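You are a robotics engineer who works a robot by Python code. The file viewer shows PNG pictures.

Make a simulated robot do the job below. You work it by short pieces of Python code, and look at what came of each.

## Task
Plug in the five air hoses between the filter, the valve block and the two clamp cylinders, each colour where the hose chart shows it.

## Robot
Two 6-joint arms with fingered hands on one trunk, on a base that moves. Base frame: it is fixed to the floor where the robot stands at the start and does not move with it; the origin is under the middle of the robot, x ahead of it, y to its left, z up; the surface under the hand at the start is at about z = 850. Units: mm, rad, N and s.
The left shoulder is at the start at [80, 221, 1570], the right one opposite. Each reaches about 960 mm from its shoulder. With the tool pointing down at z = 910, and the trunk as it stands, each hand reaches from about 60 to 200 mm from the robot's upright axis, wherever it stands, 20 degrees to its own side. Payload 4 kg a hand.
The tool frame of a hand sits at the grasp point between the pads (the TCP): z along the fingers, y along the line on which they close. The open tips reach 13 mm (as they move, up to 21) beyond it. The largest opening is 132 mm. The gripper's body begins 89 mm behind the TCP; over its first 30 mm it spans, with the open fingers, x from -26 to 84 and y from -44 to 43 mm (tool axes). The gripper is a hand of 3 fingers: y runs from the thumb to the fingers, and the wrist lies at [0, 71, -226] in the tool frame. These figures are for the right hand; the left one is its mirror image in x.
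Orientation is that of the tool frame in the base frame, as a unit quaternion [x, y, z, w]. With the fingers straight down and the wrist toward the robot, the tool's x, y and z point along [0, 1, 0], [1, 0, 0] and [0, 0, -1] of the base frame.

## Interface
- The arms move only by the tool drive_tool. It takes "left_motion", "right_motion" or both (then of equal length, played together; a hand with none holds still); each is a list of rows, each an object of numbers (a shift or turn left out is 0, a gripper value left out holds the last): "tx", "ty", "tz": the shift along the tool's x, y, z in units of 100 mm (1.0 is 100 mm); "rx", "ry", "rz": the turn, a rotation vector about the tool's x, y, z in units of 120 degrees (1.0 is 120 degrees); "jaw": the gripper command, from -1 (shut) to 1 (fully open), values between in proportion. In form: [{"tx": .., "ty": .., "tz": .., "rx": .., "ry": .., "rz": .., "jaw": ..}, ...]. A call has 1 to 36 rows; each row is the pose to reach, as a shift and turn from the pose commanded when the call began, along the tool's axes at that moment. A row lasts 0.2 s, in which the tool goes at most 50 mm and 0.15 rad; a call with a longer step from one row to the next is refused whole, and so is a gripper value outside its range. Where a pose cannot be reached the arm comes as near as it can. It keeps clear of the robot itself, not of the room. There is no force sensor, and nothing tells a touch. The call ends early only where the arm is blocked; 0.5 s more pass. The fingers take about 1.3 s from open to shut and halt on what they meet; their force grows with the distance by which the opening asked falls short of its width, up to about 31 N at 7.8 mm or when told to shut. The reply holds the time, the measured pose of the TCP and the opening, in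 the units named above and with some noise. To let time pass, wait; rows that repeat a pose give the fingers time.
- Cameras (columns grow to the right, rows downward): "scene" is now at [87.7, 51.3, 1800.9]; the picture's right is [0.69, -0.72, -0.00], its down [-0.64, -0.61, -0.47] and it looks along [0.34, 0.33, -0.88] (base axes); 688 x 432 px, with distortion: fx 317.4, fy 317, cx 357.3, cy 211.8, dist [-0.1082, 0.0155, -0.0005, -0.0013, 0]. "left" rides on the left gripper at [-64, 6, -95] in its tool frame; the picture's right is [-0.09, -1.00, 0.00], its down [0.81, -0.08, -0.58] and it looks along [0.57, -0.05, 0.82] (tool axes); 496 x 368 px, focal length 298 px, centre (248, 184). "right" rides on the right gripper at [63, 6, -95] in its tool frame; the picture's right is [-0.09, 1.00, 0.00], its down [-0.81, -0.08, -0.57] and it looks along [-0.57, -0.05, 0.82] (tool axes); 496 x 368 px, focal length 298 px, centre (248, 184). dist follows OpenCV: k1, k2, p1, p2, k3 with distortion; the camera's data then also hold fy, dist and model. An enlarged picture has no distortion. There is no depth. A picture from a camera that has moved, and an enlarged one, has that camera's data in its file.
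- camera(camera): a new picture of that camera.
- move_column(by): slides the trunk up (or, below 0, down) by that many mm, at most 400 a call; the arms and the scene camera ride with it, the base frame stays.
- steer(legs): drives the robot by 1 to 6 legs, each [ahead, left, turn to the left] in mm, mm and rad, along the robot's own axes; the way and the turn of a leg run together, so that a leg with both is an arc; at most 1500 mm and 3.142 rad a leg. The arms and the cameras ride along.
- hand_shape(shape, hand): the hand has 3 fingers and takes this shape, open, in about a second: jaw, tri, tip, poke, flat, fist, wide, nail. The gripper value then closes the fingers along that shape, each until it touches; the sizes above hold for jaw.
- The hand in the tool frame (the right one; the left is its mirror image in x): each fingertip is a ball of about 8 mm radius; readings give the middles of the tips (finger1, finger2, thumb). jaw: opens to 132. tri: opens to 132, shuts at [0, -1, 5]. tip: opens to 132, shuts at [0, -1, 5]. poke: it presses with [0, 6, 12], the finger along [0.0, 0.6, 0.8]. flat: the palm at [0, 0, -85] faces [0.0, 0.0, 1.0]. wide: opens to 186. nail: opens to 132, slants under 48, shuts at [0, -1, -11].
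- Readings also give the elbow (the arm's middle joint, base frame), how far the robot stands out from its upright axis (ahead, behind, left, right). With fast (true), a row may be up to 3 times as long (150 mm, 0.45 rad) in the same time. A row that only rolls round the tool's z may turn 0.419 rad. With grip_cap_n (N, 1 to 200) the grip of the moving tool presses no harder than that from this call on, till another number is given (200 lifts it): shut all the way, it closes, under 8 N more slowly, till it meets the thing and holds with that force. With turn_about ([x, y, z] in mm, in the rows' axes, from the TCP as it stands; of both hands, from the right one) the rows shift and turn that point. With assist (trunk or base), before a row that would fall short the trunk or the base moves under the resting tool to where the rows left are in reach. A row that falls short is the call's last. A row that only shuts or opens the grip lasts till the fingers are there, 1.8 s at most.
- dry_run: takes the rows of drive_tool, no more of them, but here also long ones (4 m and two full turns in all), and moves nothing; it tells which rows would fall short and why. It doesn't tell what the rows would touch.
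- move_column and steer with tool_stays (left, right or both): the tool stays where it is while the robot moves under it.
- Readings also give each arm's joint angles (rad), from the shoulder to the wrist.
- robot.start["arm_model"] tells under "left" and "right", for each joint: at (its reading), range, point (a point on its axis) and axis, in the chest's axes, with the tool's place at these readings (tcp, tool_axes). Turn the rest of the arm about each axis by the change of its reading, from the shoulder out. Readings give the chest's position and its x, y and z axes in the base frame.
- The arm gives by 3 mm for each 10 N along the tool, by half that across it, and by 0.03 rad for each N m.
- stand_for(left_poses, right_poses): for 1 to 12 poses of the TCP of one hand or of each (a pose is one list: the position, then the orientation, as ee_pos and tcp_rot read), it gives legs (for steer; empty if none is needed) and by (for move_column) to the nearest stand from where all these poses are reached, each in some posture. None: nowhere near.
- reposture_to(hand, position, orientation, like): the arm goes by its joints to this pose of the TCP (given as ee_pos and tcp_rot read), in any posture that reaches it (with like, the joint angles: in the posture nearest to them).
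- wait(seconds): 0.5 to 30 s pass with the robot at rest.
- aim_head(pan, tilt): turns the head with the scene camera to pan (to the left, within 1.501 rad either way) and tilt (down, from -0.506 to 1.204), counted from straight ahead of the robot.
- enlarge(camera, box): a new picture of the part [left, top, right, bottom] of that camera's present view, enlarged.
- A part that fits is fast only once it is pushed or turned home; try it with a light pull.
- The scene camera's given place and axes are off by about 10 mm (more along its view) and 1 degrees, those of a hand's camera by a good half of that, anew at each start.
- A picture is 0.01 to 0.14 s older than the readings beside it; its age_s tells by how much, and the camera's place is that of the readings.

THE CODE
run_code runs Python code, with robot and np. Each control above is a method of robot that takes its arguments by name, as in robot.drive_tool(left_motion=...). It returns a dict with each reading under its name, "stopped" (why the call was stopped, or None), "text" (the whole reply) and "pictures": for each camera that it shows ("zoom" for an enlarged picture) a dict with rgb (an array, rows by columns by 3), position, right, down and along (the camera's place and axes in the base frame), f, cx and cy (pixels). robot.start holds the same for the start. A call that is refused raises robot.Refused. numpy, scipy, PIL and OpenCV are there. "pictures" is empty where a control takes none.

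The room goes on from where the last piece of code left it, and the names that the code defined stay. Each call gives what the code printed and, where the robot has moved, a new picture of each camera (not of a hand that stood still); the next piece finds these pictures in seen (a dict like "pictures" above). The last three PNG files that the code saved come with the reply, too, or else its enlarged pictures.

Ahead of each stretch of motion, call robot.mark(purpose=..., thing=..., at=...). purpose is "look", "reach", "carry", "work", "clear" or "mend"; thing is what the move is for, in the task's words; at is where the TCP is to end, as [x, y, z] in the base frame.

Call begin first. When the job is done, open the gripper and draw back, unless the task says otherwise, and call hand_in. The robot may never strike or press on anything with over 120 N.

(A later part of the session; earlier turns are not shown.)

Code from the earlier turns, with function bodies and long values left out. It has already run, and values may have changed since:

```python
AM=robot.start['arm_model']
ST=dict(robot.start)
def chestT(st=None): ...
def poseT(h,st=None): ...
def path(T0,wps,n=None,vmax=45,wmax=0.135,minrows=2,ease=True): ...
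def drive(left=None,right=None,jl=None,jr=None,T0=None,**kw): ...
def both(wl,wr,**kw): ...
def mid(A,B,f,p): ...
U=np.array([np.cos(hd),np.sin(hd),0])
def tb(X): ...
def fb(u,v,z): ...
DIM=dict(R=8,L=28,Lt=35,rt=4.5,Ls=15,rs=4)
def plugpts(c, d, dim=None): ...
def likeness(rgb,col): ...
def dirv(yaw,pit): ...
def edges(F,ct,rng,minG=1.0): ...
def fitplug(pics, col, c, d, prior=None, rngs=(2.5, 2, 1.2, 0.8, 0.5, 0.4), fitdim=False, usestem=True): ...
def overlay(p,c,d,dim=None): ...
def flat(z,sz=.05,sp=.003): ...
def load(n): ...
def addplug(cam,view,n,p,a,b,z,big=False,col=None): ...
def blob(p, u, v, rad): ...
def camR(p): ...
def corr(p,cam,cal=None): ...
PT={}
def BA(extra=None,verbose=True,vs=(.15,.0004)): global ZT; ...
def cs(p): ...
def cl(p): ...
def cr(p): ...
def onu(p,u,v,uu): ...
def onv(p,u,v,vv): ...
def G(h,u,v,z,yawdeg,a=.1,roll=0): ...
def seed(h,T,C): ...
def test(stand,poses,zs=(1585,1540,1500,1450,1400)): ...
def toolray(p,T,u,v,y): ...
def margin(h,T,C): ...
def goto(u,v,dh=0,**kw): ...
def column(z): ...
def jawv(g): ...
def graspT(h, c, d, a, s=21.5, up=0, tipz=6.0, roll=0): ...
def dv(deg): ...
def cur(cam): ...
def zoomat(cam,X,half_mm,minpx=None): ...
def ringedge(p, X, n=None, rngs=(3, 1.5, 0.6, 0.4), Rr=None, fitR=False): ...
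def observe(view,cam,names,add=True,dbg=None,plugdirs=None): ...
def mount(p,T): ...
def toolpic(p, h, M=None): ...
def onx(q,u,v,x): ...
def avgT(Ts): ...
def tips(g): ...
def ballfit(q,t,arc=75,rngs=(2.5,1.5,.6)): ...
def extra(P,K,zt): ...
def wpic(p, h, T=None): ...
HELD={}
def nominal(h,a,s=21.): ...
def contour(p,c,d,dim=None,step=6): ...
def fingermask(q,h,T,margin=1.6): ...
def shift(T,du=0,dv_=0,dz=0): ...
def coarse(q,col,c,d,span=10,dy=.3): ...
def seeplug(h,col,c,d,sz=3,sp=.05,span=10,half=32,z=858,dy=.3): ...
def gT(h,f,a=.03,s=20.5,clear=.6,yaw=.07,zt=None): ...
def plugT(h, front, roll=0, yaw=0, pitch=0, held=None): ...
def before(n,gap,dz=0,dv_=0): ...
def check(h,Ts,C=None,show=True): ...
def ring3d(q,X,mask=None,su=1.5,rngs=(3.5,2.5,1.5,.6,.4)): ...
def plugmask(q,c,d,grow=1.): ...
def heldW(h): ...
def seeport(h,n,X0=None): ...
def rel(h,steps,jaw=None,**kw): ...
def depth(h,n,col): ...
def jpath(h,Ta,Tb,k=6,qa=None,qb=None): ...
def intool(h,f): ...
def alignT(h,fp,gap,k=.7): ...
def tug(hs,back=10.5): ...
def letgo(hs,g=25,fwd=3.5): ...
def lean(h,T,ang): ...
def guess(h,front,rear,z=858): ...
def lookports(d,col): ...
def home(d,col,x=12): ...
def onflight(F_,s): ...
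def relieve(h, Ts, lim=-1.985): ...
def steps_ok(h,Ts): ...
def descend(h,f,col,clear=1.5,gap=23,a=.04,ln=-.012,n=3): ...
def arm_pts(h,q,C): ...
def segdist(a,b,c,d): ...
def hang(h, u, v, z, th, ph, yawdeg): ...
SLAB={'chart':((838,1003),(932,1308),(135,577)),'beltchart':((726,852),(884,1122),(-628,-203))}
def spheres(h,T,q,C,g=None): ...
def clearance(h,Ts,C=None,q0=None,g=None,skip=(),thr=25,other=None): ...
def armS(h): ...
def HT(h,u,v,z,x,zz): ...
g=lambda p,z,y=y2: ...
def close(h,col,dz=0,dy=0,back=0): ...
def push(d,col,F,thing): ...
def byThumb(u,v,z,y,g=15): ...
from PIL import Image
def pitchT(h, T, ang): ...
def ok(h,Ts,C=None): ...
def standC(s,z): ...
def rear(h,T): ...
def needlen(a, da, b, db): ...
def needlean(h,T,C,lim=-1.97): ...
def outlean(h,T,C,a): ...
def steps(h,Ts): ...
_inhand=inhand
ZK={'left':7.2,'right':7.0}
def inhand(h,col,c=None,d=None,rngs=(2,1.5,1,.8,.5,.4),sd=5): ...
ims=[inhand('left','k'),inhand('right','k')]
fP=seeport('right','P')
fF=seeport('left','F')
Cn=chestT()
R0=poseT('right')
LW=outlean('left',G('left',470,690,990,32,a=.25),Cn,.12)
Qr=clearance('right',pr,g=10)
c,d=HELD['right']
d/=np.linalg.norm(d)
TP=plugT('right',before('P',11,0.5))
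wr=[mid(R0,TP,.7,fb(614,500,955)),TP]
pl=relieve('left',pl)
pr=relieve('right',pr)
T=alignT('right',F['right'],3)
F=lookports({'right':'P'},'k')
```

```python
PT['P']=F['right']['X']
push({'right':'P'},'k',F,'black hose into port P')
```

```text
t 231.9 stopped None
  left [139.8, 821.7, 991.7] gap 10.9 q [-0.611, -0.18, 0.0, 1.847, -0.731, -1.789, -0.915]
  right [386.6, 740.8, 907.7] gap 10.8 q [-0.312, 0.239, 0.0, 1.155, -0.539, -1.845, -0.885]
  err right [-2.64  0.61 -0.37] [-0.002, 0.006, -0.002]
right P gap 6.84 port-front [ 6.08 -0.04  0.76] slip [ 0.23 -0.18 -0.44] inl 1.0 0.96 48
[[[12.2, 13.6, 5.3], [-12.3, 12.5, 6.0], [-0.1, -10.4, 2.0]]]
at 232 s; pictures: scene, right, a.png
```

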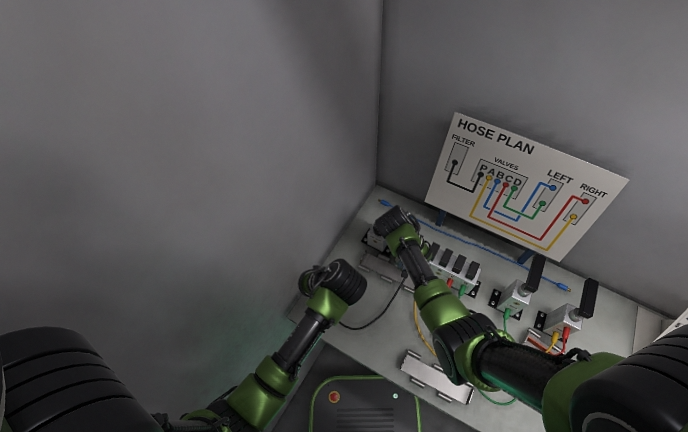

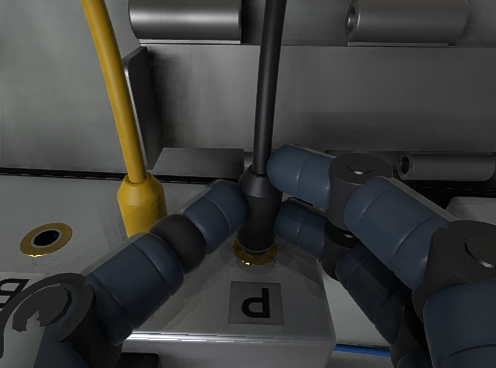

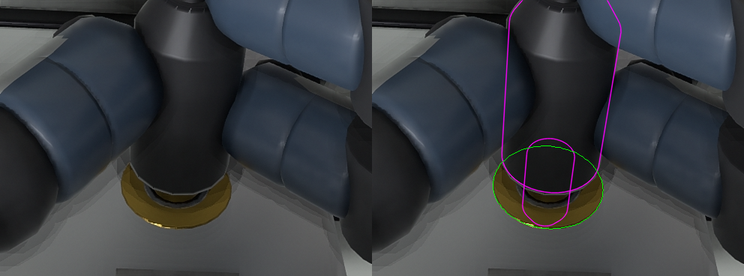

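```python
home({'right':'P'},'k',11.5)
```

```text
t 233.1 stopped None
  left [138.4, 821.9, 990.7] gap 10.9 q [-0.611, -0.18, 0.0, 1.847, -0.731, -1.787, -0.915]
  right [393.0, 742.2, 907.1] gap 11.4 q [-0.297, 0.26, 0.0, 1.122, -0.543, -1.833, -0.899]
  err right [-4.05 -3.39 -0.6 ] [0.001, 0.004, -0.002]
right P gap -1.0 port-front [-0.48 -0.13 -0.54] slip [0.49 0.23 0.9 ] inl 0.53 1.0 7
[[[12.2, 13.6, 5.3], [-12.3, 12.5, 6.0], [0.2, -10.1, 2.0]]] [ 161.91  390.23 1586.1 ]
at 233 s; pictures: scene, right, a.png
```

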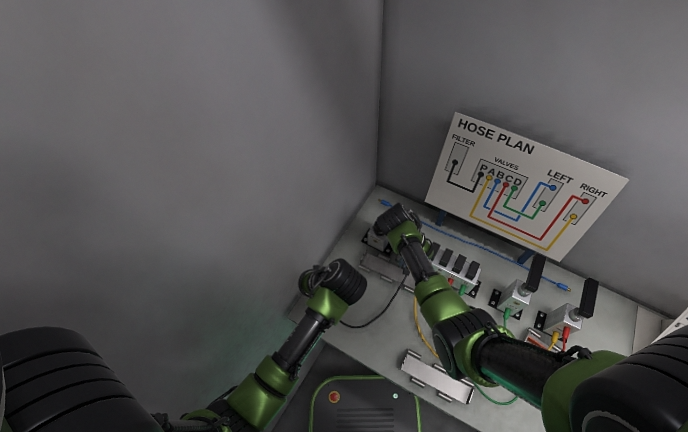

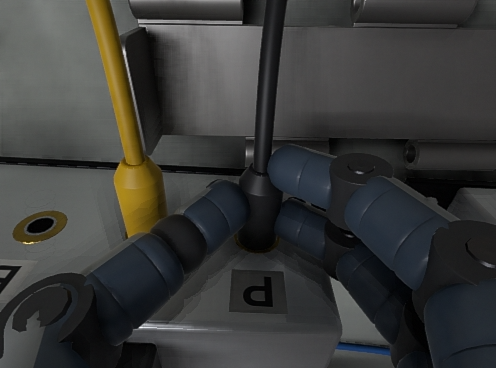

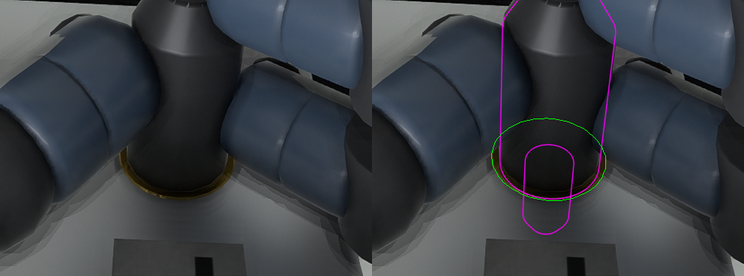

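```python
mv=tug(['right'])
```

```text
t 234.0 stopped None
  left [138.8, 822.8, 991.1] gap 10.9 q [-0.613, -0.182, 0.0, 1.848, -0.731, -1.789, -0.913]
  right [392.2, 742.2, 908.4] gap 11.4 q [-0.307, 0.246, 0.0, 1.147, -0.545, -1.838, -0.885]
  err right [8.74 4.38 1.3 ] [-0.003, -0.011, 0.004]
tool moved {'right': -0.7} chest 4.1
at 234 s; pictures: scene, a.png
```

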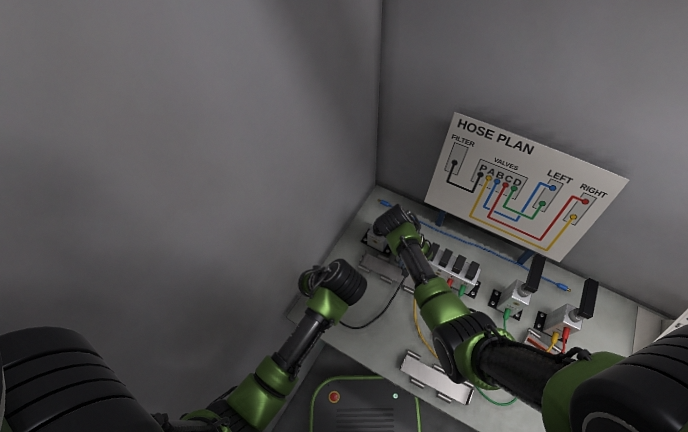

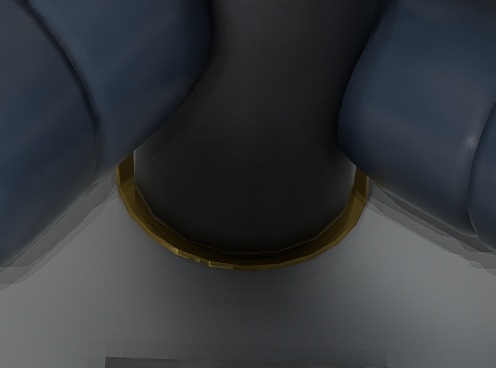

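```python
robot.mark(purpose='clear',thing='black hose',at=fb(590,350,1020).tolist())
r=letgo(['right'],g=23)
Cn=chestT();R0=poseT('right');L0=poseT('left')
RW,qw,a=needlean('right',G('right',610,345,1030,25,a=.1),Cn);print(a)
im=inhand('left','k')
TF=plugT('left',before('F',10,0.5))
R1=shift(R0,-6,0,26)
wr=[R1,mid(R0,RW,.55,fb(630,450,1000)),RW]
wl=[mid(L0,TF,.12,fb(480,688,988)),mid(L0,TF,.65,fb(585,662,945)),TF]
pr=path(R0,wr,n=9);pl=path(L0,wl,n=9)
pl=relieve('left',pl);pr=relieve('right',pr)
Qr=clearance('right',pr,g=23);Ql=clearance('left',pl,g=10,thr=60,other=[spheres('right',T,q,Cn,10) for T,q in zip(pr,Qr)])
print(steps('left',pl),steps('right',pr))
for A,B in zip(pl,pr): print(np.round(tb(A[:3,3])),np.round(tb(B[:3,3])),np.round(needlen(*rear('left',A),PT['P']-32*U,U)),np.round(tb(A[:3,2]),2),np.round(tb(B[:3,2]),2))
```

```text
t 235.4 stopped None
  left [138.5, 822.3, 991.5] gap 10.9 q [-0.613, -0.182, 0.0, 1.848, -0.733, -1.789, -0.913]
  right [392.5, 742.9, 907.4] gap 23.4 q [-0.304, 0.253, 0.0, 1.136, -0.543, -1.834, -0.887]
  err right [-2.88 -0.76 -1.  ] [0.002, 0.001, -0.0]
0.0
left front [21.37 -0.55  7.67] pitch a 0.021 yaw -0.132 axis [0.69 7.47] [2.28 7.22] [3.87 6.97] inl 0.9 52
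right n 9 ikerr 0.0 elbow 1.2 2.08 q4 -0.73 -0.55 wrist -1.98 -1.8 roll -1.5 -0.91 | near: [(('tip', 'valves'), (6, 0)), (('finger', 'valves'), (9, 0)), (('finger', 'solenoids'), (14, 0))]
left n 9 ikerr 0.0 elbow 0.89 1.82 q4 -0.74 -0.72 wrist -1.76 -1.33 roll -1.44 -0.98 | near: [(('wrist', 'other arm'), (-17, 4)), (('tip', 'trayL'), (15, 8)), (('forearm', 'other arm'), (22, 4)), (('flange', 'other arm'), (23, 3)), (('tip', 'filter'), (26, 8)), (('finger', 'filter'), (28, 8)), (('box', 'knob'), (30, 8))]
(np.float64(32.7), 0.102) (np.float64(31.2), 0.052)
[475. 689. 990.] [662. 512. 924.] [263. 307.] [ 0.31  0.14 -0.94] [ 0.02  0.   -1.  ]
[492. 685. 984.] [656. 504. 953.] [248. 296.] [ 0.27  0.11 -0.96] [ 0.03  0.01 -1.  ]
[518. 679. 974.] [646. 485. 975.] [225. 277.] [ 0.24  0.08 -0.97] [ 0.04  0.01 -1.  ]
[547. 671. 962.] [635. 461. 993.] [199. 257.] [ 0.2   0.06 -0.98] [ 0.05  0.02 -1.  ]
[575. 664. 950.] [ 624.  436. 1007.] [176. 240.] [ 0.16  0.04 -0.99] [ 0.06  0.02 -1.  ]
[599. 659. 938.] [ 618.  407. 1018.] [159. 228.] [ 0.11  0.02 -0.99] [ 0.07  0.03 -1.  ]
[620. 654. 926.] [ 613.  377. 1026.] [147. 221.] [ 0.07  0.01 -1.  ] [ 0.08  0.04 -1.  ]
[635. 651. 917.] [ 611.  354. 1029.] [140. 217.] [ 0.03  0.   -1.  ] [ 0.09  0.04 -1.  ]
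[641. 650. 913.] [ 610.  345. 1030.] [138. 216.] [ 0.02 -0.   -1.  ] [ 0.09  0.04 -1.  ]
at 235 s; pictures: scene, right, 607_zoom.png
```

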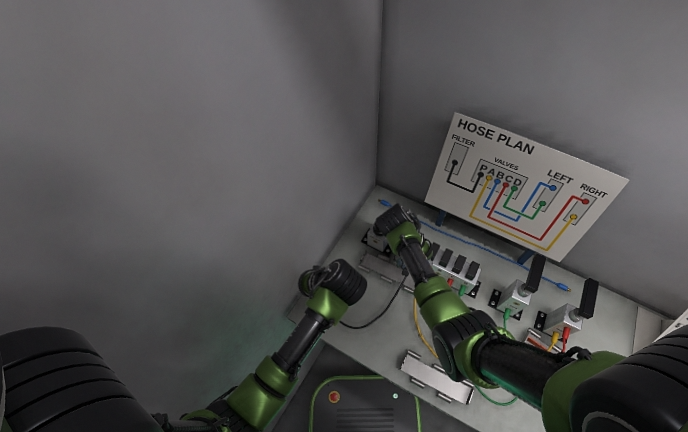

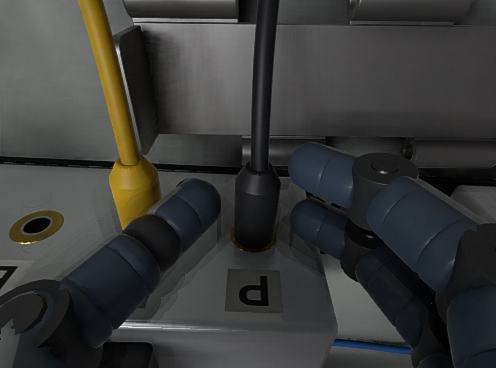

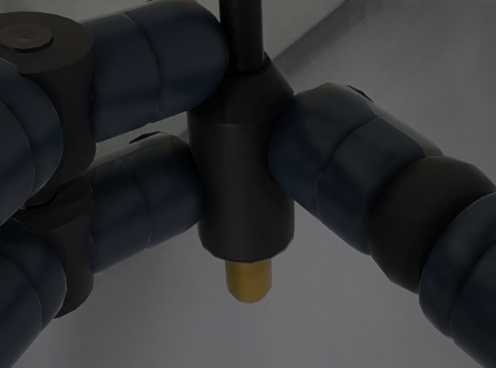

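```python
pr=relieve('right',path(R0,wr,n=8));pl=relieve('left',path(L0,wl,n=8))
pl=[L0]*3+pl;pr=pr+[pr[-1]]*3
Qr=clearance('right',pr,g=23);oth=[spheres('right',T,q,Cn,23) for T,q in zip(pr,Qr)];Ql=clearance('left',pl,g=10,thr=60,other=oth)
def armgap(pl,pr,Ql,Qr,C):
    out=[]
    for A,B,qa,qb in zip(pl,pr,Ql,Qr):
        a=spheres('left',A,qa,C,20);b=spheres('right',B,qb,C,20)
        out.append(round(min(np.linalg.norm(X-Y)-r-r2 for _,X,r in a for _,Y,r2 in b)))
    return out
g=armgap(pl,pr,Ql,Qr,Cn);print(g,steps('left',pl),steps('right',pr))
assert min(g)>20 and ok('left',pl) and ok('right',pr)
robot.mark(purpose='carry',thing='black hose to the filter port',at=TF[:3,3].tolist())
r=drive(pl,pr,-1,jawv(24))
F=lookports({'left':'F'},'k')
```

```text
right n 11 ikerr 0.0 elbow 1.21 2.08 q4 -0.73 -0.55 wrist -1.98 -1.8 roll -1.5 -0.91 | near: [(('tip', 'valves'), (6, 0)), (('finger', 'valves'), (9, 0)), (('finger', 'solenoids'), (15, 0))]
left n 11 ikerr 0.0 elbow 0.89 1.84 q4 -0.74 -0.72 wrist -1.78 -1.33 roll -1.44 -0.92 | near: [(('tip', 'trayL'), (15, 10)), (('tip', 'filter'), (26, 10)), (('finger', 'filter'), (28, 10)), (('box', 'knob'), (30, 10)), (('palm', 'knob'), (33, 10)), (('finger', 'trayL'), (35, 10)), (('wrist', 'other arm'), (36, 4))]
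[60, 56, 60, 47, 36, 42, 58, 71, 80, 88, 89] (np.float64(37.8), 0.117) (np.float64(36.0), 0.062)
t 238.2 stopped None
  left [313.6, 857.9, 911.9] gap 10.7 q [-0.613, 0.414, 0.0, 0.913, -0.723, -1.33, -1.442]
  right [411.1, 566.2, 1030.9] gap 23.4 q [-0.105, -0.304, 0.0, 2.098, -0.724, -1.794, -1.496]
  err left [ 2.2  -0.38 -0.83] [-0.001, -0.002, 0.005]
  err right [ 0.45 -1.68  0.9 ] [0.001, -0.001, 0.005]
left front [21.46 -0.44  7.99] pitch a 0.032 yaw -0.136 axis [0.86 7.69] [2.5  7.31] [4.14 6.92] inl 0.88 51
left F port [687.52 648.25 906.03] vs map [1.06 0.17 1.03] inl 0.96 79 | port - tip [9.17 1.69 1.91] plug yaw,pitch -0.001 -0.013
at 238 s; pictures: scene, right, left, a.png
```

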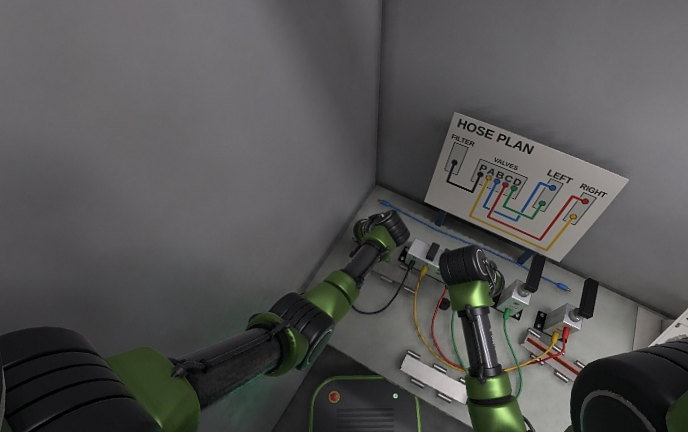

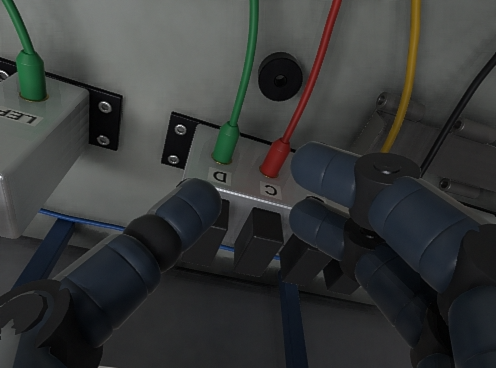

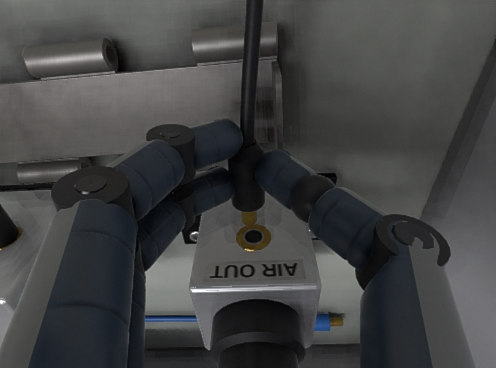

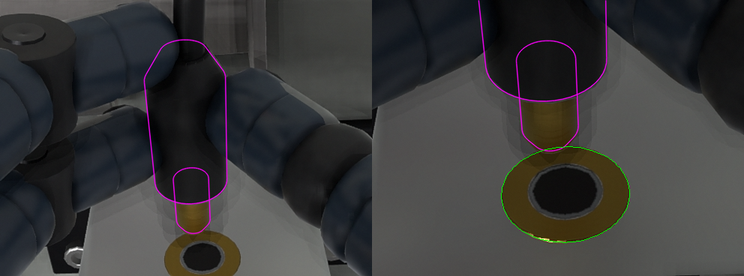

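```python
T=shift(alignT('left',F['left'],3),0,0,.5)
robot.mark(purpose='work',thing='black hose into the filter port',at=shift(T,17)[:3,3].tolist())
r=drive(left=path(poseT('left'),[T],n=2))
F=lookports({'left':'F'},'k')
```

```text
t 239.9 stopped None
  left [317.5, 863.1, 913.7] gap 10.7 q [-0.607, 0.429, 0.0, 0.894, -0.728, -1.326, -1.431]
  right [411.5, 566.5, 1030.7] gap 23.4 q [-0.105, -0.304, 0.0, 2.096, -0.724, -1.794, -1.496]
  err left [-0.97  1.14 -0.29] [0.003, -0.001, -0.005]
left front [21.21 -0.34  7.52] pitch a 0.012 yaw -0.136 axis [0.92 7.4 ] [2.57 7.26] [4.22 7.11] inl 0.71 51
left F port [686.81 648.74 905.33] vs map [0.35 0.66 0.33] inl 0.96 71 | port - tip [ 2.97 -1.11 -1.51] plug yaw,pitch 0.005 0.012
at 240 s; pictures: scene, left, a.png
```

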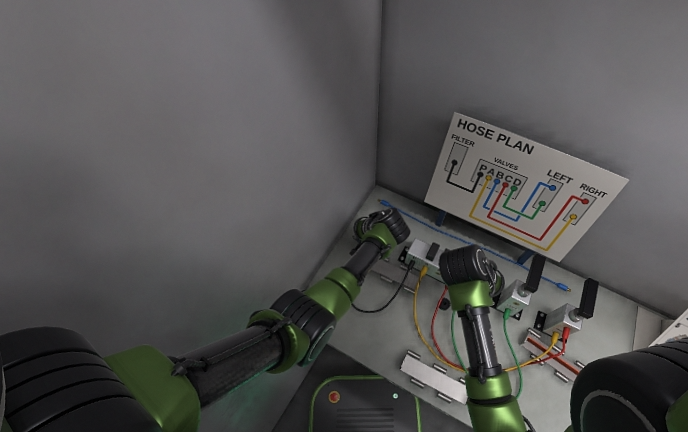

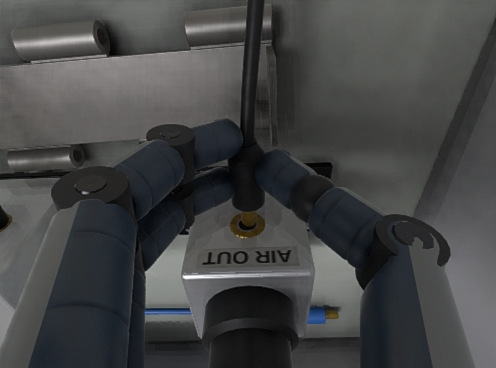

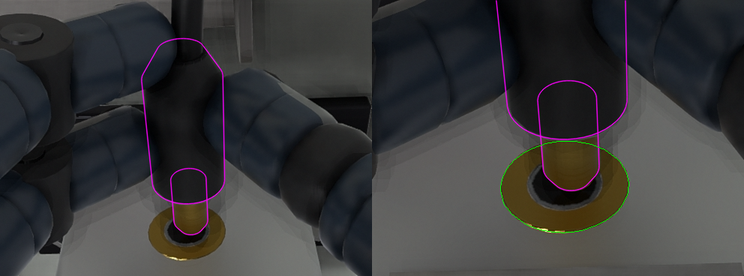

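```python
offs=[]
for i in range(3):
    F=lookports({'left':'F'},'k');c,d=heldW('left');offs.append(tb(F['left']['X']-(c+d*DIM['Ls'])))
o=np.mean(offs,0);print(o)
PT['F']=F['left']['X'].copy()
c,d=heldW('left');F['left']['X']=c+d*DIM['Ls']+fb(o[0],o[1]*.85,o[2]*.7)
assert abs(o[1])<1.8 and abs(o[2])<1.9
push({'left':'F'},'k',F,'black hose into the filter port')
```

```text
left front [21.2  -0.33  7.51] pitch a 0.012 yaw -0.137 axis [0.94 7.4 ] [2.59 7.26] [4.24 7.11] inl 0.69 51
left F port [686.82 648.73 905.32] vs map [0.36 0.66 0.32] inl 0.97 71 | port - tip [ 2.99 -1.11 -1.55] plug yaw,pitch 0.006 0.012
left front [21.2  -0.33  7.5 ] pitch a 0.012 yaw -0.137 axis [0.94 7.39] [2.59 7.25] [4.24 7.11] inl 0.67 52
left F port [686.83 648.73 905.31] vs map [0.37 0.66 0.31] inl 0.97 71 | port - tip [ 3.   -1.1  -1.56] plug yaw,pitch 0.006 0.012
left front [21.2  -0.33  7.51] pitch a 0.012 yaw -0.136 axis [0.93 7.4 ] [2.58 7.25] [4.23 7.11] inl 0.69 52
left F port [686.81 648.74 905.33] vs map [0.35 0.66 0.33] inl 0.97 71 | port - tip [ 2.98 -1.1  -1.53] plug yaw,pitch 0.005 0.012
[ 2.99 -1.1  -1.55]
t 241.5 stopped None
  left [328.4, 867.3, 911.8] gap 10.7 q [-0.607, 0.48, 0.0, 0.803, -0.733, -1.299, -1.407]
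  right [411.4, 566.5, 1030.7] gap 23.4 q [-0.105, -0.302, 0.0, 2.096, -0.724, -1.794, -1.496]
  err left [-1.3  -0.36 -0.82] [0.0, -0.002, 0.0]
left F gap 7.36 port-front [ 6.66 -0.22  0.84] slip [-0.05 -0.12 -0.31] inl 1.0 0.9 49
[[[-11.9, 12.2, 5.0], [11.8, 12.6, 5.0], [0.2, -10.4, 2.3]]]
at 242 s; pictures: scene, left, a.png
```

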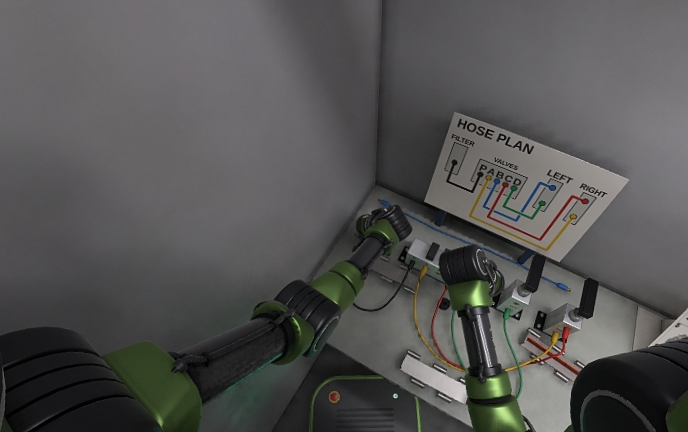

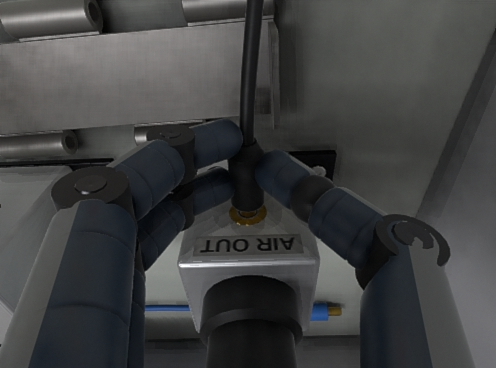

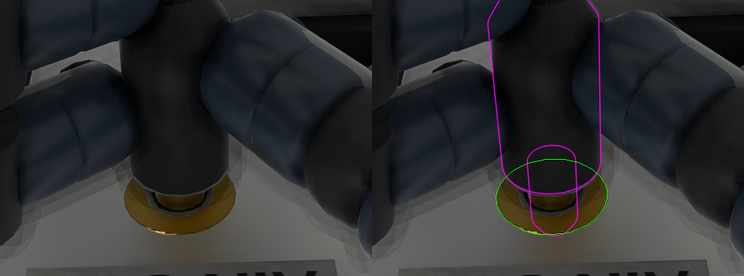

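```python
home({'left':'F'},'k',12)
```

```text
t 242.9 stopped None
  left [334.4, 870.4, 912.4] gap 10.8 q [-0.604, 0.532, 0.0, 0.712, -0.738, -1.274, -1.391]
  right [411.3, 565.9, 1031.0] gap 23.4 q [-0.105, -0.3, 0.0, 2.094, -0.724, -1.794, -1.496]
  err left [-4.91 -1.9   0.6 ] [-0.003, -0.007, 0.002]
left F gap 0.03 port-front [-1.46 -1.11  1.81] slip [0.3  0.61 0.03] inl 0.8 1.0 12
[[[-11.9, 12.2, 5.0], [11.8, 12.6, 5.0], [0.2, -10.4, 2.3]]] [ 162.94  387.67 1586.2 ]
at 243 s; pictures: scene, left, a.png
```

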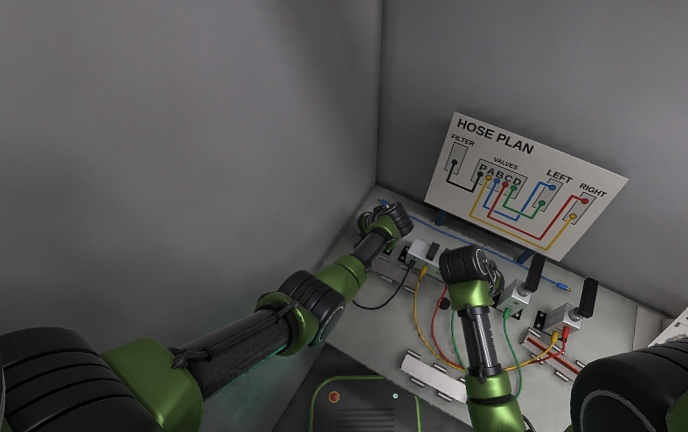

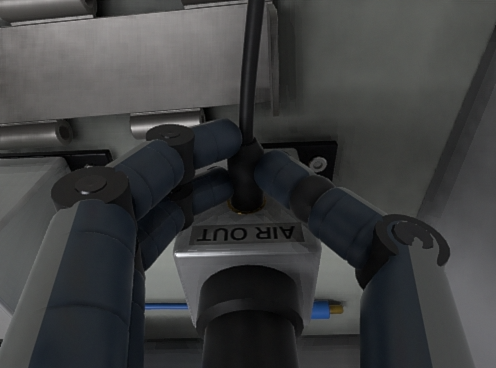

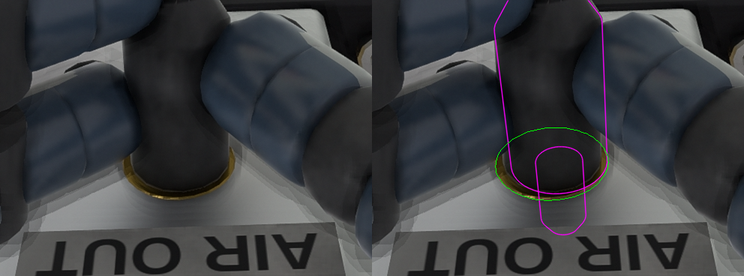

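```python
mv=tug(['left'])
```

```text
t 243.8 stopped None
  left [334.2, 869.2, 913.4] gap 10.7 q [-0.607, 0.494, 0.0, 0.785, -0.737, -1.293, -1.4]
  right [414.3, 566.1, 1029.9] gap 23.4 q [-0.105, -0.304, 0.0, 2.098, -0.724, -1.796, -1.496]
  err left [9.34 3.18 1.  ] [0.002, 0.014, -0.002]
tool moved {'left': -0.7} chest 5.6
at 244 s; pictures: scene, a.png
```

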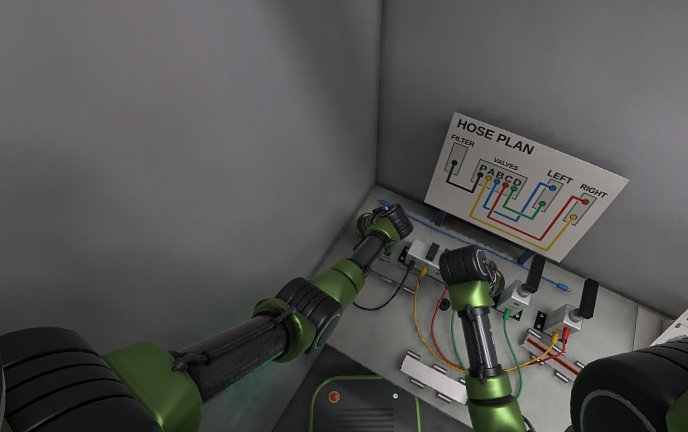

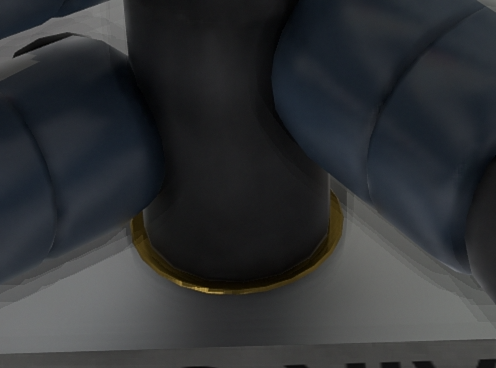

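```python
robot.mark(purpose='clear',thing='black hose',at=fb(400,640,1250).tolist())
r=letgo(['left'],g=25)
print(SLAB,ST['robot x, y, heading'],tb(ST['chest position']))
print(tb(PT['pbE1']),[k for k in PT])
b1=dict(c=PT['pbE1'].copy(),d=dv(88.5));b1['c'][2]=858
Tg=lean('right',gT('right',b1,a=.04,s=21,clear=1.4,zt=850),-.012)
Cn=chestT()
for z in (1450,1420,1400,1385,1360,1330):
    C=Cn.copy();C[2,3]=z;print(z,end=' ')
    clearance('right',[shift(Tg,0,0,100),shift(Tg,0,0,20),Tg],C=C,q0=seed('right',Tg,C),g=22,thr=50,skip=('table',))
```

```text
t 244.9 stopped None
  left [334.5, 869.4, 913.4] gap 26.2 q [-0.607, 0.51, 0.0, 0.761, -0.738, -1.288, -1.395]
  right [412.8, 567.0, 1031.3] gap 23.4 q [-0.105, -0.304, 0.0, 2.096, -0.724, -1.794, -1.496]
  err left [-2.88 -1.26  0.  ] [-0.001, -0.004, -0.002]
{'chart': ((838, 1003), (932, 1308), (135, 577)), 'beltchart': ((726, 852), (884, 1122), (-628, -203))} [-13.1, 422.6, 0.961] [ 166.47  387.92 1585.3 ]
[866.63 718.99 856.73] ['A', 'B', 'C', 'D', 'F', 'Ll', 'Lu', 'P', 'Rl', 'Ru', 'pbE1', 'pbE2', 'pgE1', 'pgE2', 'pkE1', 'pkE2', 'prE1', 'prE2', 'pyE1', 'pyE2', 'sFl_f', 'sFr_b', 'sFr_f', 'sLl_b', 'sLl_f', 'sLr_b', 'sLr_f', 'sRl_b', 'sRl_f', 'sRr_b', 'sRr_f', 'sVl_b', 'sVl_f', 'sVr_b', 'sVr_f']
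1450 right n 3 ikerr 32.0 elbow 0.23 0.82 q4 -0.67 -0.5 wrist -1.08 -0.73 roll -2.27 -1.98 | near: [(('finger', 'back'), (14, 0)), (('finger', 'filter'), (18, 1)), (('cam', 'chart'), (23, 0)), (('palm', 'back'), (28, 2)), (('wrist', 'side'), (29, 0)), (('box', 'side'), (36, 0)), (('palm', 'filter'), (40, 2))]
1420 right n 3 ikerr 0.0 elbow 0.41 0.91 q4 -0.61 -0.48 wrist -1.16 -0.82 roll -2.31 -2.07 | near: [(('finger', 'back'), (14, 0)), (('finger', 'filter'), (18, 1)), (('cam', 'chart'), (23, 0)), (('wrist', 'side'), (28, 0)), (('palm', 'back'), (28, 2)), (('box', 'side'), (36, 0)), (('palm', 'filter'), (40, 2))]
1400 right n 3 ikerr 0.0 elbow 0.58 0.96 q4 -0.56 -0.47 wrist -1.21 -0.92 roll -2.34 -2.16 | near: [(('finger', 'back'), (14, 0)), (('finger', 'filter'), (18, 1)), (('cam', 'chart'), (23, 0)), (('wrist', 'side'), (27, 0)), (('palm', 'back'), (28, 2)), (('box', 'side'), (36, 0)), (('palm', 'filter'), (40, 2))]
1385 right n 3 ikerr 0.0 elbow 0.67 1.0 q4 -0.53 -0.46 wrist -1.25 -0.97 roll -2.36 -2.2 | near: [(('finger', 'back'), (14, 0)), (('finger', 'filter'), (18, 1)), (('cam', 'chart'), (23, 0)), (('wrist', 'side'), (27, 0)), (('palm', 'back'), (28, 2)), (('box', 'side'), (36, 0)), (('palm', 'filter'), (40, 2))]
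1360 right n 3 ikerr 0.0 elbow 0.78 1.05 q4 -0.5 -0.45 wrist -1.3 -1.05 roll -2.39 -2.25 | near: [(('finger', 'back'), (14, 0)), (('finger', 'filter'), (18, 1)), (('cam', 'chart'), (23, 0)), (('wrist', 'side'), (26, 0)), (('palm', 'back'), (28, 2)), (('box', 'side'), (36, 0)), (('palm', 'filter'), (40, 2))]
1330 right n 3 ikerr 0.0 elbow 0.88 1.09 q4 -0.48 -0.44 wrist -1.36 -1.14 roll -2.42 -2.3 | near: [(('finger', 'back'), (14, 0)), (('finger', 'filter'), (18, 1)), (('cam', 'chart'), (23, 0)), (('wrist', 'side'), (26, 0)), (('palm', 'back'), (28, 2)), (('box', 'side'), (36, 0)), (('forearm', 'knob'), (39, 2))]
at 245 s; pictures: scene, left
```

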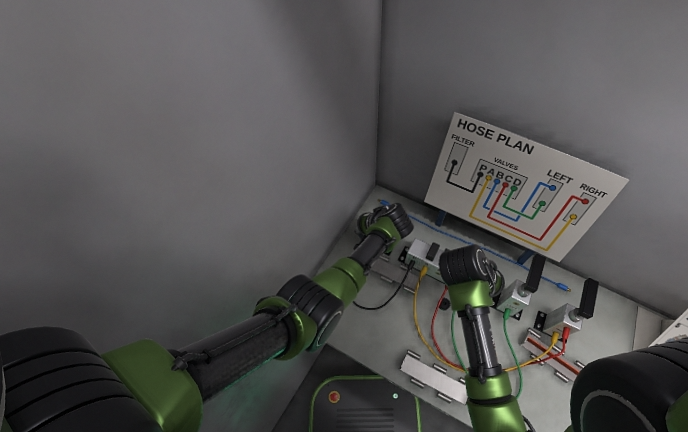

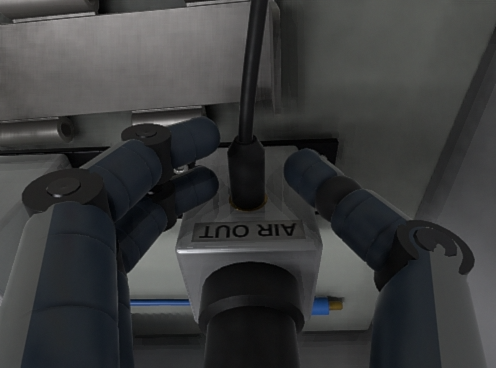

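```python
Cn=chestT();L0=poseT('left');R0=poseT('right')
ZC=1392;dzc=Cn[2,3]-ZC;Cl=Cn.copy();Cl[2,3]=ZC
RPl=G('right',838,700,1040,82,a=.0);RP=shift(RPl,0,0,dzc)
LP=G('left',440,655,1270,25,a=.65)
clearance('right',[RP],q0=seed('right',RP,Cn),g=24,thr=60);clearance('left',[LP],q0=seed('left',LP,Cn),g=24,thr=80)
wl=[shift(L0,-6,0,26),mid(L0,LP,.3,fb(590,655,1040)),LP]
wr=[mid(R0,RP,.35,fb(680,440,1130)),mid(R0,RP,.75,fb(770,610,1220)),RP]
pl=relieve('left',path(L0,wl,vmax=48));pr=relieve('right',path(R0,wr,vmax=48));print(len(pl),len(pr))
for dl in (2,3,4,5):
    n=max(len(pl),len(pr)+dl);a=pl+[pl[-1]]*(n-len(pl));b=[R0]*dl+pr+[pr[-1]]*(n-dl-len(pr))
    Ql=clearance('left',a,g=26,thr=40);Qr=clearance('right',b,g=24,thr=50);print(dl,armgap(a,b,Ql,Qr,Cn),steps('left',a),steps('right',b))
# the ride down with the column
for f in (.25,.5,.75,1):
    C=Cn.copy();C[2,3]-=dzc*f
    clearance('right',[shift(RP,0,0,-dzc*f)],C=C,q0=Qr[-1],g=24,thr=60);clearance('left',[shift(LP,0,0,-dzc*f)],C=C,q0=Ql[-1],g=24,thr=60)
```

```text
right n 1 ikerr 0.0 elbow 1.11 1.11 q4 -0.57 -0.57 wrist -1.53 -1.53 roll -2.26 -2.26 | near: [(('wrist', 'side'), (2, 0)), (('box', 'side'), (29, 0)), (('flange', 'side'), (34, 0)), (('finger', 'back'), (42, 0)), (('palm', 'side'), (49, 0)), (('finger', 'side'), (52, 0)), (('palm', 'back'), (55, 0))]
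left n 1 ikerr 56.9 elbow 2.57 2.57 q4 -1.22 -1.22 wrist -2.01 -2.01 roll -1.43 -1.43 | near: []
lean [0.17 0.2  0.24 0.28 0.31 0.34 0.38 0.42 0.45 0.48 0.52]
11 12
left n 14 ikerr 0.3 elbow 1.09 2.57 q4 -1.23 -0.76 wrist -1.83 -1.28 roll -1.38 -0.62 | near: [(('tip', 'filter'), (6, 0)), (('elbow', 'side'), (11, 13)), (('tip', 'knob'), (16, 0)), (('finger', 'filter'), (17, 0)), (('finger', 'knob'), (23, 0)), (('tip', 'trayL'), (37, 0))]
right n 14 ikerr 0.0 elbow 1.11 2.11 q4 -0.76 -0.57 wrist -1.9 -1.53 roll -2.26 -1.5 | near: [(('wrist', 'side'), (2, 13)), (('box', 'side'), (29, 13)), (('flange', 'side'), (34, 13)), (('finger', 'back'), (42, 13)), (('palm', 'side'), (49, 13))]
2 [79, 54, 41, 49, 76, 84, 97, 94, 97, 107, 104, 97, 97, 99] (np.float64(44.3), 0.17) (np.float64(45.5), 0.104)
left n 15 ikerr 0.3 elbow 1.09 2.57 q4 -1.23 -0.76 wrist -1.83 -1.28 roll -1.38 -0.62 | near: [(('tip', 'filter'), (6, 0)), (('elbow', 'side'), (11, 14)), (('tip', 'knob'), (16, 0)), (('finger', 'filter'), (17, 0)), (('finger', 'knob'), (23, 0)), (('tip', 'trayL'), (37, 0))]
right n 15 ikerr 0.0 elbow 1.11 2.11 q4 -0.76 -0.57 wrist -1.9 -1.53 roll -2.26 -1.5 | near: [(('wrist', 'side'), (2, 14)), (('box', 'side'), (29, 14)), (('flange', 'side'), (34, 14)), (('finger', 'back'), (42, 14)), (('palm', 'side'), (49, 14))]
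3 [79, 54, 44, 46, 65, 89, 102, 114, 111, 114, 114, 104, 97, 97, 99] (np.float64(44.3), 0.17) (np.float64(45.5), 0.104)
left n 16 ikerr 0.3 elbow 1.09 2.57 q4 -1.23 -0.76 wrist -1.83 -1.28 roll -1.38 -0.62 | near: [(('tip', 'filter'), (6, 0)), (('elbow', 'side'), (11, 15)), (('tip', 'knob'), (16, 0)), (('finger', 'filter'), (17, 0)), (('finger', 'knob'), (23, 0)), (('tip', 'trayL'), (37, 0))]
right n 16 ikerr 0.0 elbow 1.11 2.11 q4 -0.76 -0.57 wrist -1.9 -1.53 roll -2.26 -1.5 | near: [(('wrist', 'side'), (2, 15)), (('box', 'side'), (29, 15)), (('flange', 'side'), (34, 15)), (('finger', 'back'), (42, 15)), (('palm', 'side'), (49, 15))]
4 [79, 54, 44, 48, 62, 89, 108, 124, 127, 121, 118, 114, 104, 97, 97, 99] (np.float64(44.3), 0.17) (np.float64(45.5), 0.104)
left n 17 ikerr 0.3 elbow 1.09 2.57 q4 -1.23 -0.76 wrist -1.83 -1.28 roll -1.38 -0.62 | near: [(('tip', 'filter'), (6, 0)), (('elbow', 'side'), (11, 16)), (('tip', 'knob'), (16, 0)), (('finger', 'filter'), (17, 0)), (('finger', 'knob'), (23, 0)), (('tip', 'trayL'), (37, 0))]
right n 17 ikerr 0.0 elbow 1.11 2.11 q4 -0.76 -0.57 wrist -1.9 -1.53 roll -2.26 -1.5 | near: [(('wrist', 'side'), (2, 16)), (('box', 'side'), (29, 16)), (('flange', 'side'), (34, 16)), (('finger', 'back'), (42, 16)), (('palm', 'side'), (49, 16))]
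5 [79, 54, 44, 48, 64, 86, 114, 131, 141, 130, 124, 118, 114, 104, 97, 97, 99] (np.float64(44.3), 0.17) (np.float64(45.5), 0.104)
right n 1 ikerr 0.0 elbow 1.11 1.11 q4 -0.57 -0.57 wrist -1.53 -1.53 roll -2.26 -2.26 | near: [(('wrist', 'side'), (2, 0)), (('box', 'side'), (29, 0)), (('flange', 'side'), (34, 0)), (('finger', 'back'), (42, 0)), (('palm', 'side'), (49, 0)), (('finger', 'side'), (52, 0)), (('palm', 'back'), (55, 0))]
left n 1 ikerr 56.9 elbow 2.57 2.57 q4 -1.22 -1.22 wrist -2.01 -2.01 roll -1.43 -1.43 | near: []
right n 1 ikerr 0.0 elbow 1.11 1.11 q4 -0.57 -0.57 wrist -1.53 -1.53 roll -2.26 -2.26 | near: [(('wrist', 'side'), (2, 0)), (('box', 'side'), (29, 0)), (('flange', 'side'), (34, 0)), (('finger', 'back'), (42, 0)), (('palm', 'side'), (49, 0)), (('finger', 'side'), (52, 0)), (('palm', 'back'), (55, 0))]
left n 1 ikerr 56.9 elbow 2.57 2.57 q4 -1.22 -1.22 wrist -2.01 -2.01 roll -1.43 -1.43 | near: []
right n 1 ikerr 0.0 elbow 1.11 1.11 q4 -0.57 -0.57 wrist -1.53 -1.53 roll -2.26 -2.26 | near: [(('wrist', 'side'), (2, 0)), (('box', 'side'), (29, 0)), (('flange', 'side'), (34, 0)), (('finger', 'back'), (42, 0)), (('palm', 'side'), (49, 0)), (('finger', 'side'), (52, 0)), (('palm', 'back'), (55, 0))]
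left n 1 ikerr 56.9 elbow 2.57 2.57 q4 -1.22 -1.22 wrist -2.01 -2.01 roll -1.43 -1.43 | near: []
right n 1 ikerr 0.0 elbow 1.11 1.11 q4 -0.57 -0.57 wrist -1.53 -1.53 roll -2.26 -2.26 | near: [(('wrist', 'side'), (2, 0)), (('box', 'side'), (29, 0)), (('flange', 'side'), (34, 0)), (('finger', 'back'), (42, 0)), (('palm', 'side'), (49, 0)), (('finger', 'side'), (52, 0)), (('cam', 'chart'), (54, 0))]
left n 1 ikerr 56.9 elbow 2.57 2.57 q4 -1.22 -1.22 wrist -2.01 -2.01 roll -1.43 -1.43 | near: []
at 245 s; pictures: none, as the robot has not moved
```

```python
RPl=G('right',838,692,1030,93,a=.1);RP=shift(RPl,0,0,dzc)
for LP in [G('left',500,665,1230,15,a=.8),G('left',520,670,1230,10,a=.7),G('left',480,680,1200,20,a=.7)]:
    ql=clearance('left',[LP],q0=seed('left',LP,Cn),g=24,thr=100)[0]
    Ts=[RPl,shift(Tg,0,0,20),Tg];Qr=clearance('right',Ts,C=Cl,q0=seed('right',Tg,Cl),g=24,thr=45,skip=('table',))
    print(armgap([shift(LP,0,0,-dzc)]*3,Ts,[ql]*3,Qr,Cl))
```

```text
left n 1 ikerr 0.0 elbow 2.44 2.44 q4 -1.0 -1.0 wrist -1.76 -1.76 roll -1.21 -1.21 | near: [(('finger', 'side'), (67, 0)), (('elbow', 'side'), (70, 0)), (('upper', 'side'), (85, 0)), (('tip', 'side'), (88, 0)), (('palm', 'side'), (91, 0))]
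right n 3 ikerr 0.0 elbow 0.63 1.28 q4 -0.54 -0.39 wrist -1.43 -0.95 roll -2.43 -2.18 | near: [(('finger', 'back'), (14, 2)), (('finger', 'filter'), (18, 2)), (('cam', 'chart'), (27, 0)), (('palm', 'back'), (28, 2)), (('wrist', 'side'), (29, 1)), (('box', 'side'), (36, 1)), (('palm', 'filter'), (40, 2))]
[65, 69, 70]
left n 1 ikerr 0.0 elbow 2.41 2.41 q4 -0.89 -0.89 wrist -1.75 -1.75 roll -1.4 -1.4 | near: [(('finger', 'side'), (58, 0)), (('palm', 'side'), (78, 0)), (('elbow', 'side'), (80, 0)), (('tip', 'side'), (83, 0)), (('upper', 'side'), (91, 0))]
right n 3 ikerr 0.0 elbow 0.63 1.28 q4 -0.54 -0.39 wrist -1.43 -0.95 roll -2.43 -2.18 | near: [(('finger', 'back'), (14, 2)), (('finger', 'filter'), (18, 2)), (('cam', 'chart'), (27, 0)), (('palm', 'back'), (28, 2)), (('wrist', 'side'), (29, 1)), (('box', 'side'), (36, 1)), (('palm', 'filter'), (40, 2))]
[58, 57, 57]
left n 1 ikerr 0.0 elbow 2.4 2.4 q4 -0.99 -0.99 wrist -1.83 -1.83 roll -1.2 -1.2 | near: [(('finger', 'side'), (55, 0)), (('elbow', 'side'), (71, 0)), (('tip', 'side'), (74, 0)), (('palm', 'side'), (80, 0)), (('upper', 'side'), (85, 0))]
right n 3 ikerr 0.0 elbow 0.63 1.28 q4 -0.54 -0.39 wrist -1.43 -0.95 roll -2.43 -2.18 | near: [(('finger', 'back'), (14, 2)), (('finger', 'filter'), (18, 2)), (('cam', 'chart'), (27, 0)), (('palm', 'back'), (28, 2)), (('wrist', 'side'), (29, 1)), (('box', 'side'), (36, 1)), (('palm', 'filter'), (40, 2))]
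[64, 68, 69]
at 245 s; pictures: none, as the robot has not moved
```

```python
HB=(np.array([-21.,-.65,7.2]),np.array([-.991,-.13,.015]))
TB=shift(plugT('right',before('B',0),held=HB),14);TLu=shift(plugT('right',before('Lu',0),held=HB),14)
for s in [(110,290,0),(120,300,.1),(130,300,.15),(120,260,.1),(140,280,.2)]:
    test(s,[('right',TB),('right',shift(TB,-40,0,30)),('right',TLu),('right',shift(TLu,-40,0,15)),('right',G('right',490,-60,864,-80,a=.04)),('right',G('right',490,-60,900,-80,a=.04))],zs=(1586,1540))
```

```text
(110, 290, 0) 1586   r el0.20 w-1.47 r-0.77 X68  r el0.21 w-1.54 r-0.76 X34  r el1.11 w-1.67 r-1.29  r el1.33 w-1.76 r-1.33  r el1.23 w-1.92 r-0.46  r el1.38 w-2.01 r-0.50 X9
(110, 290, 0) 1540   r el0.13 w-1.51 r-0.79 X47  r el0.49 w-1.71 r-0.86  r el1.27 w-1.78 r-1.39  r el1.47 w-1.87 r-1.42  r el1.41 w-2.01 r-0.51 X20  r el1.55 w-2.01 r-0.56 X62
(120, 300, 0.1) 1586   r el0.13 w-1.45 r-0.74 X44  r el0.55 w-1.68 r-0.82  r el1.28 w-1.70 r-1.33  r el1.47 w-1.78 r-1.36  r el1.31 w-1.91 r-0.53  r el1.45 w-2.01 r-0.58 X2
(120, 300, 0.1) 1540   r el0.52 w-1.68 r-0.87 X3  r el0.85 w-1.86 r-0.94  r el1.43 w-1.81 r-1.42  r el1.60 w-1.89 r-1.45  r el1.49 w-2.01 r-0.59 X13  r el1.62 w-2.01 r-0.64 X52
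(130, 300, 0.15) 1586   r el0.21 w-1.49 r-0.74 X30  r el0.74 w-1.76 r-0.85  r el1.36 w-1.72 r-1.34  r el1.54 w-1.80 r-1.36  r el1.36 w-1.90 r-0.57  r el1.50 w-2.00 r-0.61
(130, 300, 0.15) 1540   r el0.57 w-1.69 r-0.87  r el0.97 w-1.91 r-0.94  r el1.50 w-1.83 r-1.43  r el1.67 w-1.90 r-1.45  r el1.54 w-2.01 r-0.63 X8  r el1.66 w-2.01 r-0.68 X46
(120, 260, 0.1) 1586   r el0.19 w-1.50 r-0.73 X64  r el0.59 w-1.74 r-0.80 X15  r el1.20 w-1.73 r-1.26  r el1.40 w-1.82 r-1.28  r el1.34 w-1.95 r-0.43  r el1.49 w-2.01 r-0.47 X17
(120, 260, 0.1) 1540   r el0.09 w-1.52 r-0.73 X39  r el0.58 w-1.78 r-0.83  r el1.36 w-1.84 r-1.35  r el1.54 w-1.93 r-1.37  r el1.52 w-2.01 r-0.48 X29  r el1.65 w-2.01 r-0.52 X70
(140, 280, 0.2) 1586   r el0.20 w-1.50 r-0.71 X24  r el0.76 w-1.79 r-0.81  r el1.41 w-1.76 r-1.31  r el1.58 w-1.84 r-1.32  r el1.43 w-1.91 r-0.55  r el1.57 w-2.01 r-0.60 X0
(140, 280, 0.2) 1540   r el0.62 w-1.73 r-0.84  r el0.99 w-1.94 r-0.91  r el1.55 w-1.86 r-1.40  r el1.71 w-1.94 r-1.41  r el1.60 w-2.01 r-0.61 X11  r el1.73 w-2.01 r-0.66 X49
at 245 s; pictures: none, as the robot has not moved
```

```python
for s in [(165,388,.53),(155,360,.35),(150,340,.3),(150,340,.25),(150,370,.2)]:
    test(s,[('right',TB),('right',shift(TB,-40,0,30)),('right',TLu),('right',shift(TLu,-40,0,15)),('right',G('right',490,-60,864,-80,a=.04)),('right',G('right',490,-60,900,-80,a=.04))],zs=(1586,))
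print([(i,np.round(r,2)) for i,r in enumerate(AM['right']['range'])])
```

```text
(165, 388, 0.53) 1586   r el1.34 w-1.81 r-1.02  r el1.54 w-1.93 r-1.03  r el1.78 w-1.56 r-1.60  r el1.92 w-1.60 r-1.61  r el1.35 w-1.65 r-1.01  r el1.50 w-1.74 r-1.08
(155, 360, 0.35) 1586   r el1.06 w-1.77 r-0.95  r el1.31 w-1.91 r-0.98  r el1.65 w-1.66 r-1.49  r el1.80 w-1.71 r-1.49  r el1.39 w-1.76 r-0.85  r el1.53 w-1.85 r-0.91
(150, 340, 0.3) 1586   r el0.90 w-1.73 r-0.91  r el1.19 w-1.90 r-0.94  r el1.59 w-1.70 r-1.44  r el1.74 w-1.76 r-1.44  r el1.41 w-1.81 r-0.77  r el1.55 w-1.90 r-0.83
(150, 340, 0.25) 1586   r el0.83 w-1.71 r-0.90  r el1.13 w-1.88 r-0.94  r el1.55 w-1.70 r-1.43  r el1.71 w-1.76 r-1.44  r el1.39 w-1.82 r-0.74  r el1.53 w-1.92 r-0.80
(150, 370, 0.2) 1586   r el0.89 w-1.70 r-0.95  r el1.18 w-1.86 r-0.99  r el1.54 w-1.65 r-1.48  r el1.70 w-1.71 r-1.49  r el1.33 w-1.80 r-0.77  r el1.47 w-1.90 r-0.83
[(0, array([-1.87,  1.87])), (1, array([-1.15,  2.16])), (2, array([0., 0.])), (3, array([0.03, 2.57])), (4, array([-2.86,  2.86])), (5, array([-2.01,  2.01])), (6, array([-3.,  3.]))]
at 245 s; pictures: none, as the robot has not moved
```

```python
LP=G('left',500,665,1230,15,a=.8)
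wl=[shift(L0,-6,0,26),mid(L0,LP,.35,fb(600,655,1040)),LP]
wr=[mid(R0,RP,.35,fb(680,440,1130)),mid(R0,RP,.75,fb(770,605,1205)),RP]
pl=relieve('left',path(L0,wl,vmax=48));pr=relieve('right',path(R0,wr,vmax=48));print(len(pl),len(pr))
dl=2;n=max(len(pl),len(pr)+dl);pl=pl+[pl[-1]]*(n-len(pl));pr=[R0]*dl+pr+[pr[-1]]*(n-dl-len(pr))
Ql=clearance('left',pl,g=26,thr=70);Qr=clearance('right',pr,g=24,thr=50);print(armgap(pl,pr,Ql,Qr,Cn),steps('left',pl),steps('right',pr))
for f in (.25,.5,.75,1):
    C=Cn.copy();C[2,3]-=dzc*f
    clearance('right',[shift(RP,0,0,-dzc*f)],C=C,q0=Qr[-1],g=24,thr=60)
print([np.round(tb(T[:3,3])) for T in pl[:4]])
```

```text
9 12
left n 14 ikerr 0.0 elbow 0.92 2.44 q4 -1.0 -0.71 wrist -1.76 -1.37 roll -1.49 -1.21 | near: [(('tip', 'filter'), (7, 0)), (('finger', 'filter'), (16, 0)), (('tip', 'knob'), (17, 0)), (('finger', 'knob'), (21, 0)), (('palm', 'knob'), (36, 0)), (('tip', 'trayL'), (41, 0)), (('box', 'knob'), (52, 0))]
right n 14 ikerr 0.0 elbow 1.28 2.12 q4 -0.74 -0.39 wrist -1.84 -1.43 roll -2.43 -1.5 | near: [(('finger', 'back'), (41, 13)), (('wrist', 'side'), (45, 13)), (('box', 'side'), (50, 13))]
[82, 58, 34, 26, 42, 74, 92, 110, 110, 91, 76, 67, 65, 65] (np.float64(47.3), 0.124) (np.float64(44.3), 0.122)
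right n 1 ikerr 0.0 elbow 1.28 1.28 q4 -0.39 -0.39 wrist -1.43 -1.43 roll -2.43 -2.43 | near: [(('finger', 'back'), (41, 0)), (('wrist', 'side'), (45, 0)), (('box', 'side'), (50, 0)), (('palm', 'back'), (54, 0))]
right n 1 ikerr 0.0 elbow 1.28 1.28 q4 -0.39 -0.39 wrist -1.43 -1.43 roll -2.43 -2.43 | near: [(('finger', 'back'), (41, 0)), (('wrist', 'side'), (45, 0)), (('cam', 'chart'), (50, 0)), (('box', 'side'), (50, 0)), (('palm', 'back'), (54, 0))]
right n 1 ikerr 0.0 elbow 1.28 1.28 q4 -0.39 -0.39 wrist -1.43 -1.43 roll -2.43 -2.43 | near: [(('cam', 'chart'), (38, 0)), (('finger', 'back'), (41, 0)), (('wrist', 'side'), (45, 0)), (('box', 'side'), (50, 0)), (('palm', 'back'), (54, 0))]
right n 1 ikerr 0.0 elbow 1.28 1.28 q4 -0.39 -0.39 wrist -1.43 -1.43 roll -2.43 -2.43 | near: [(('cam', 'chart'), (27, 0)), (('finger', 'back'), (41, 0)), (('wrist', 'side'), (45, 0)), (('box', 'side'), (50, 0)), (('palm', 'back'), (54, 0))]
[array([661., 651., 939.]), array([640., 652., 981.]), array([ 613.,  654., 1020.]), array([ 589.,  656., 1060.])]
at 245 s; pictures: none, as the robot has not moved
```

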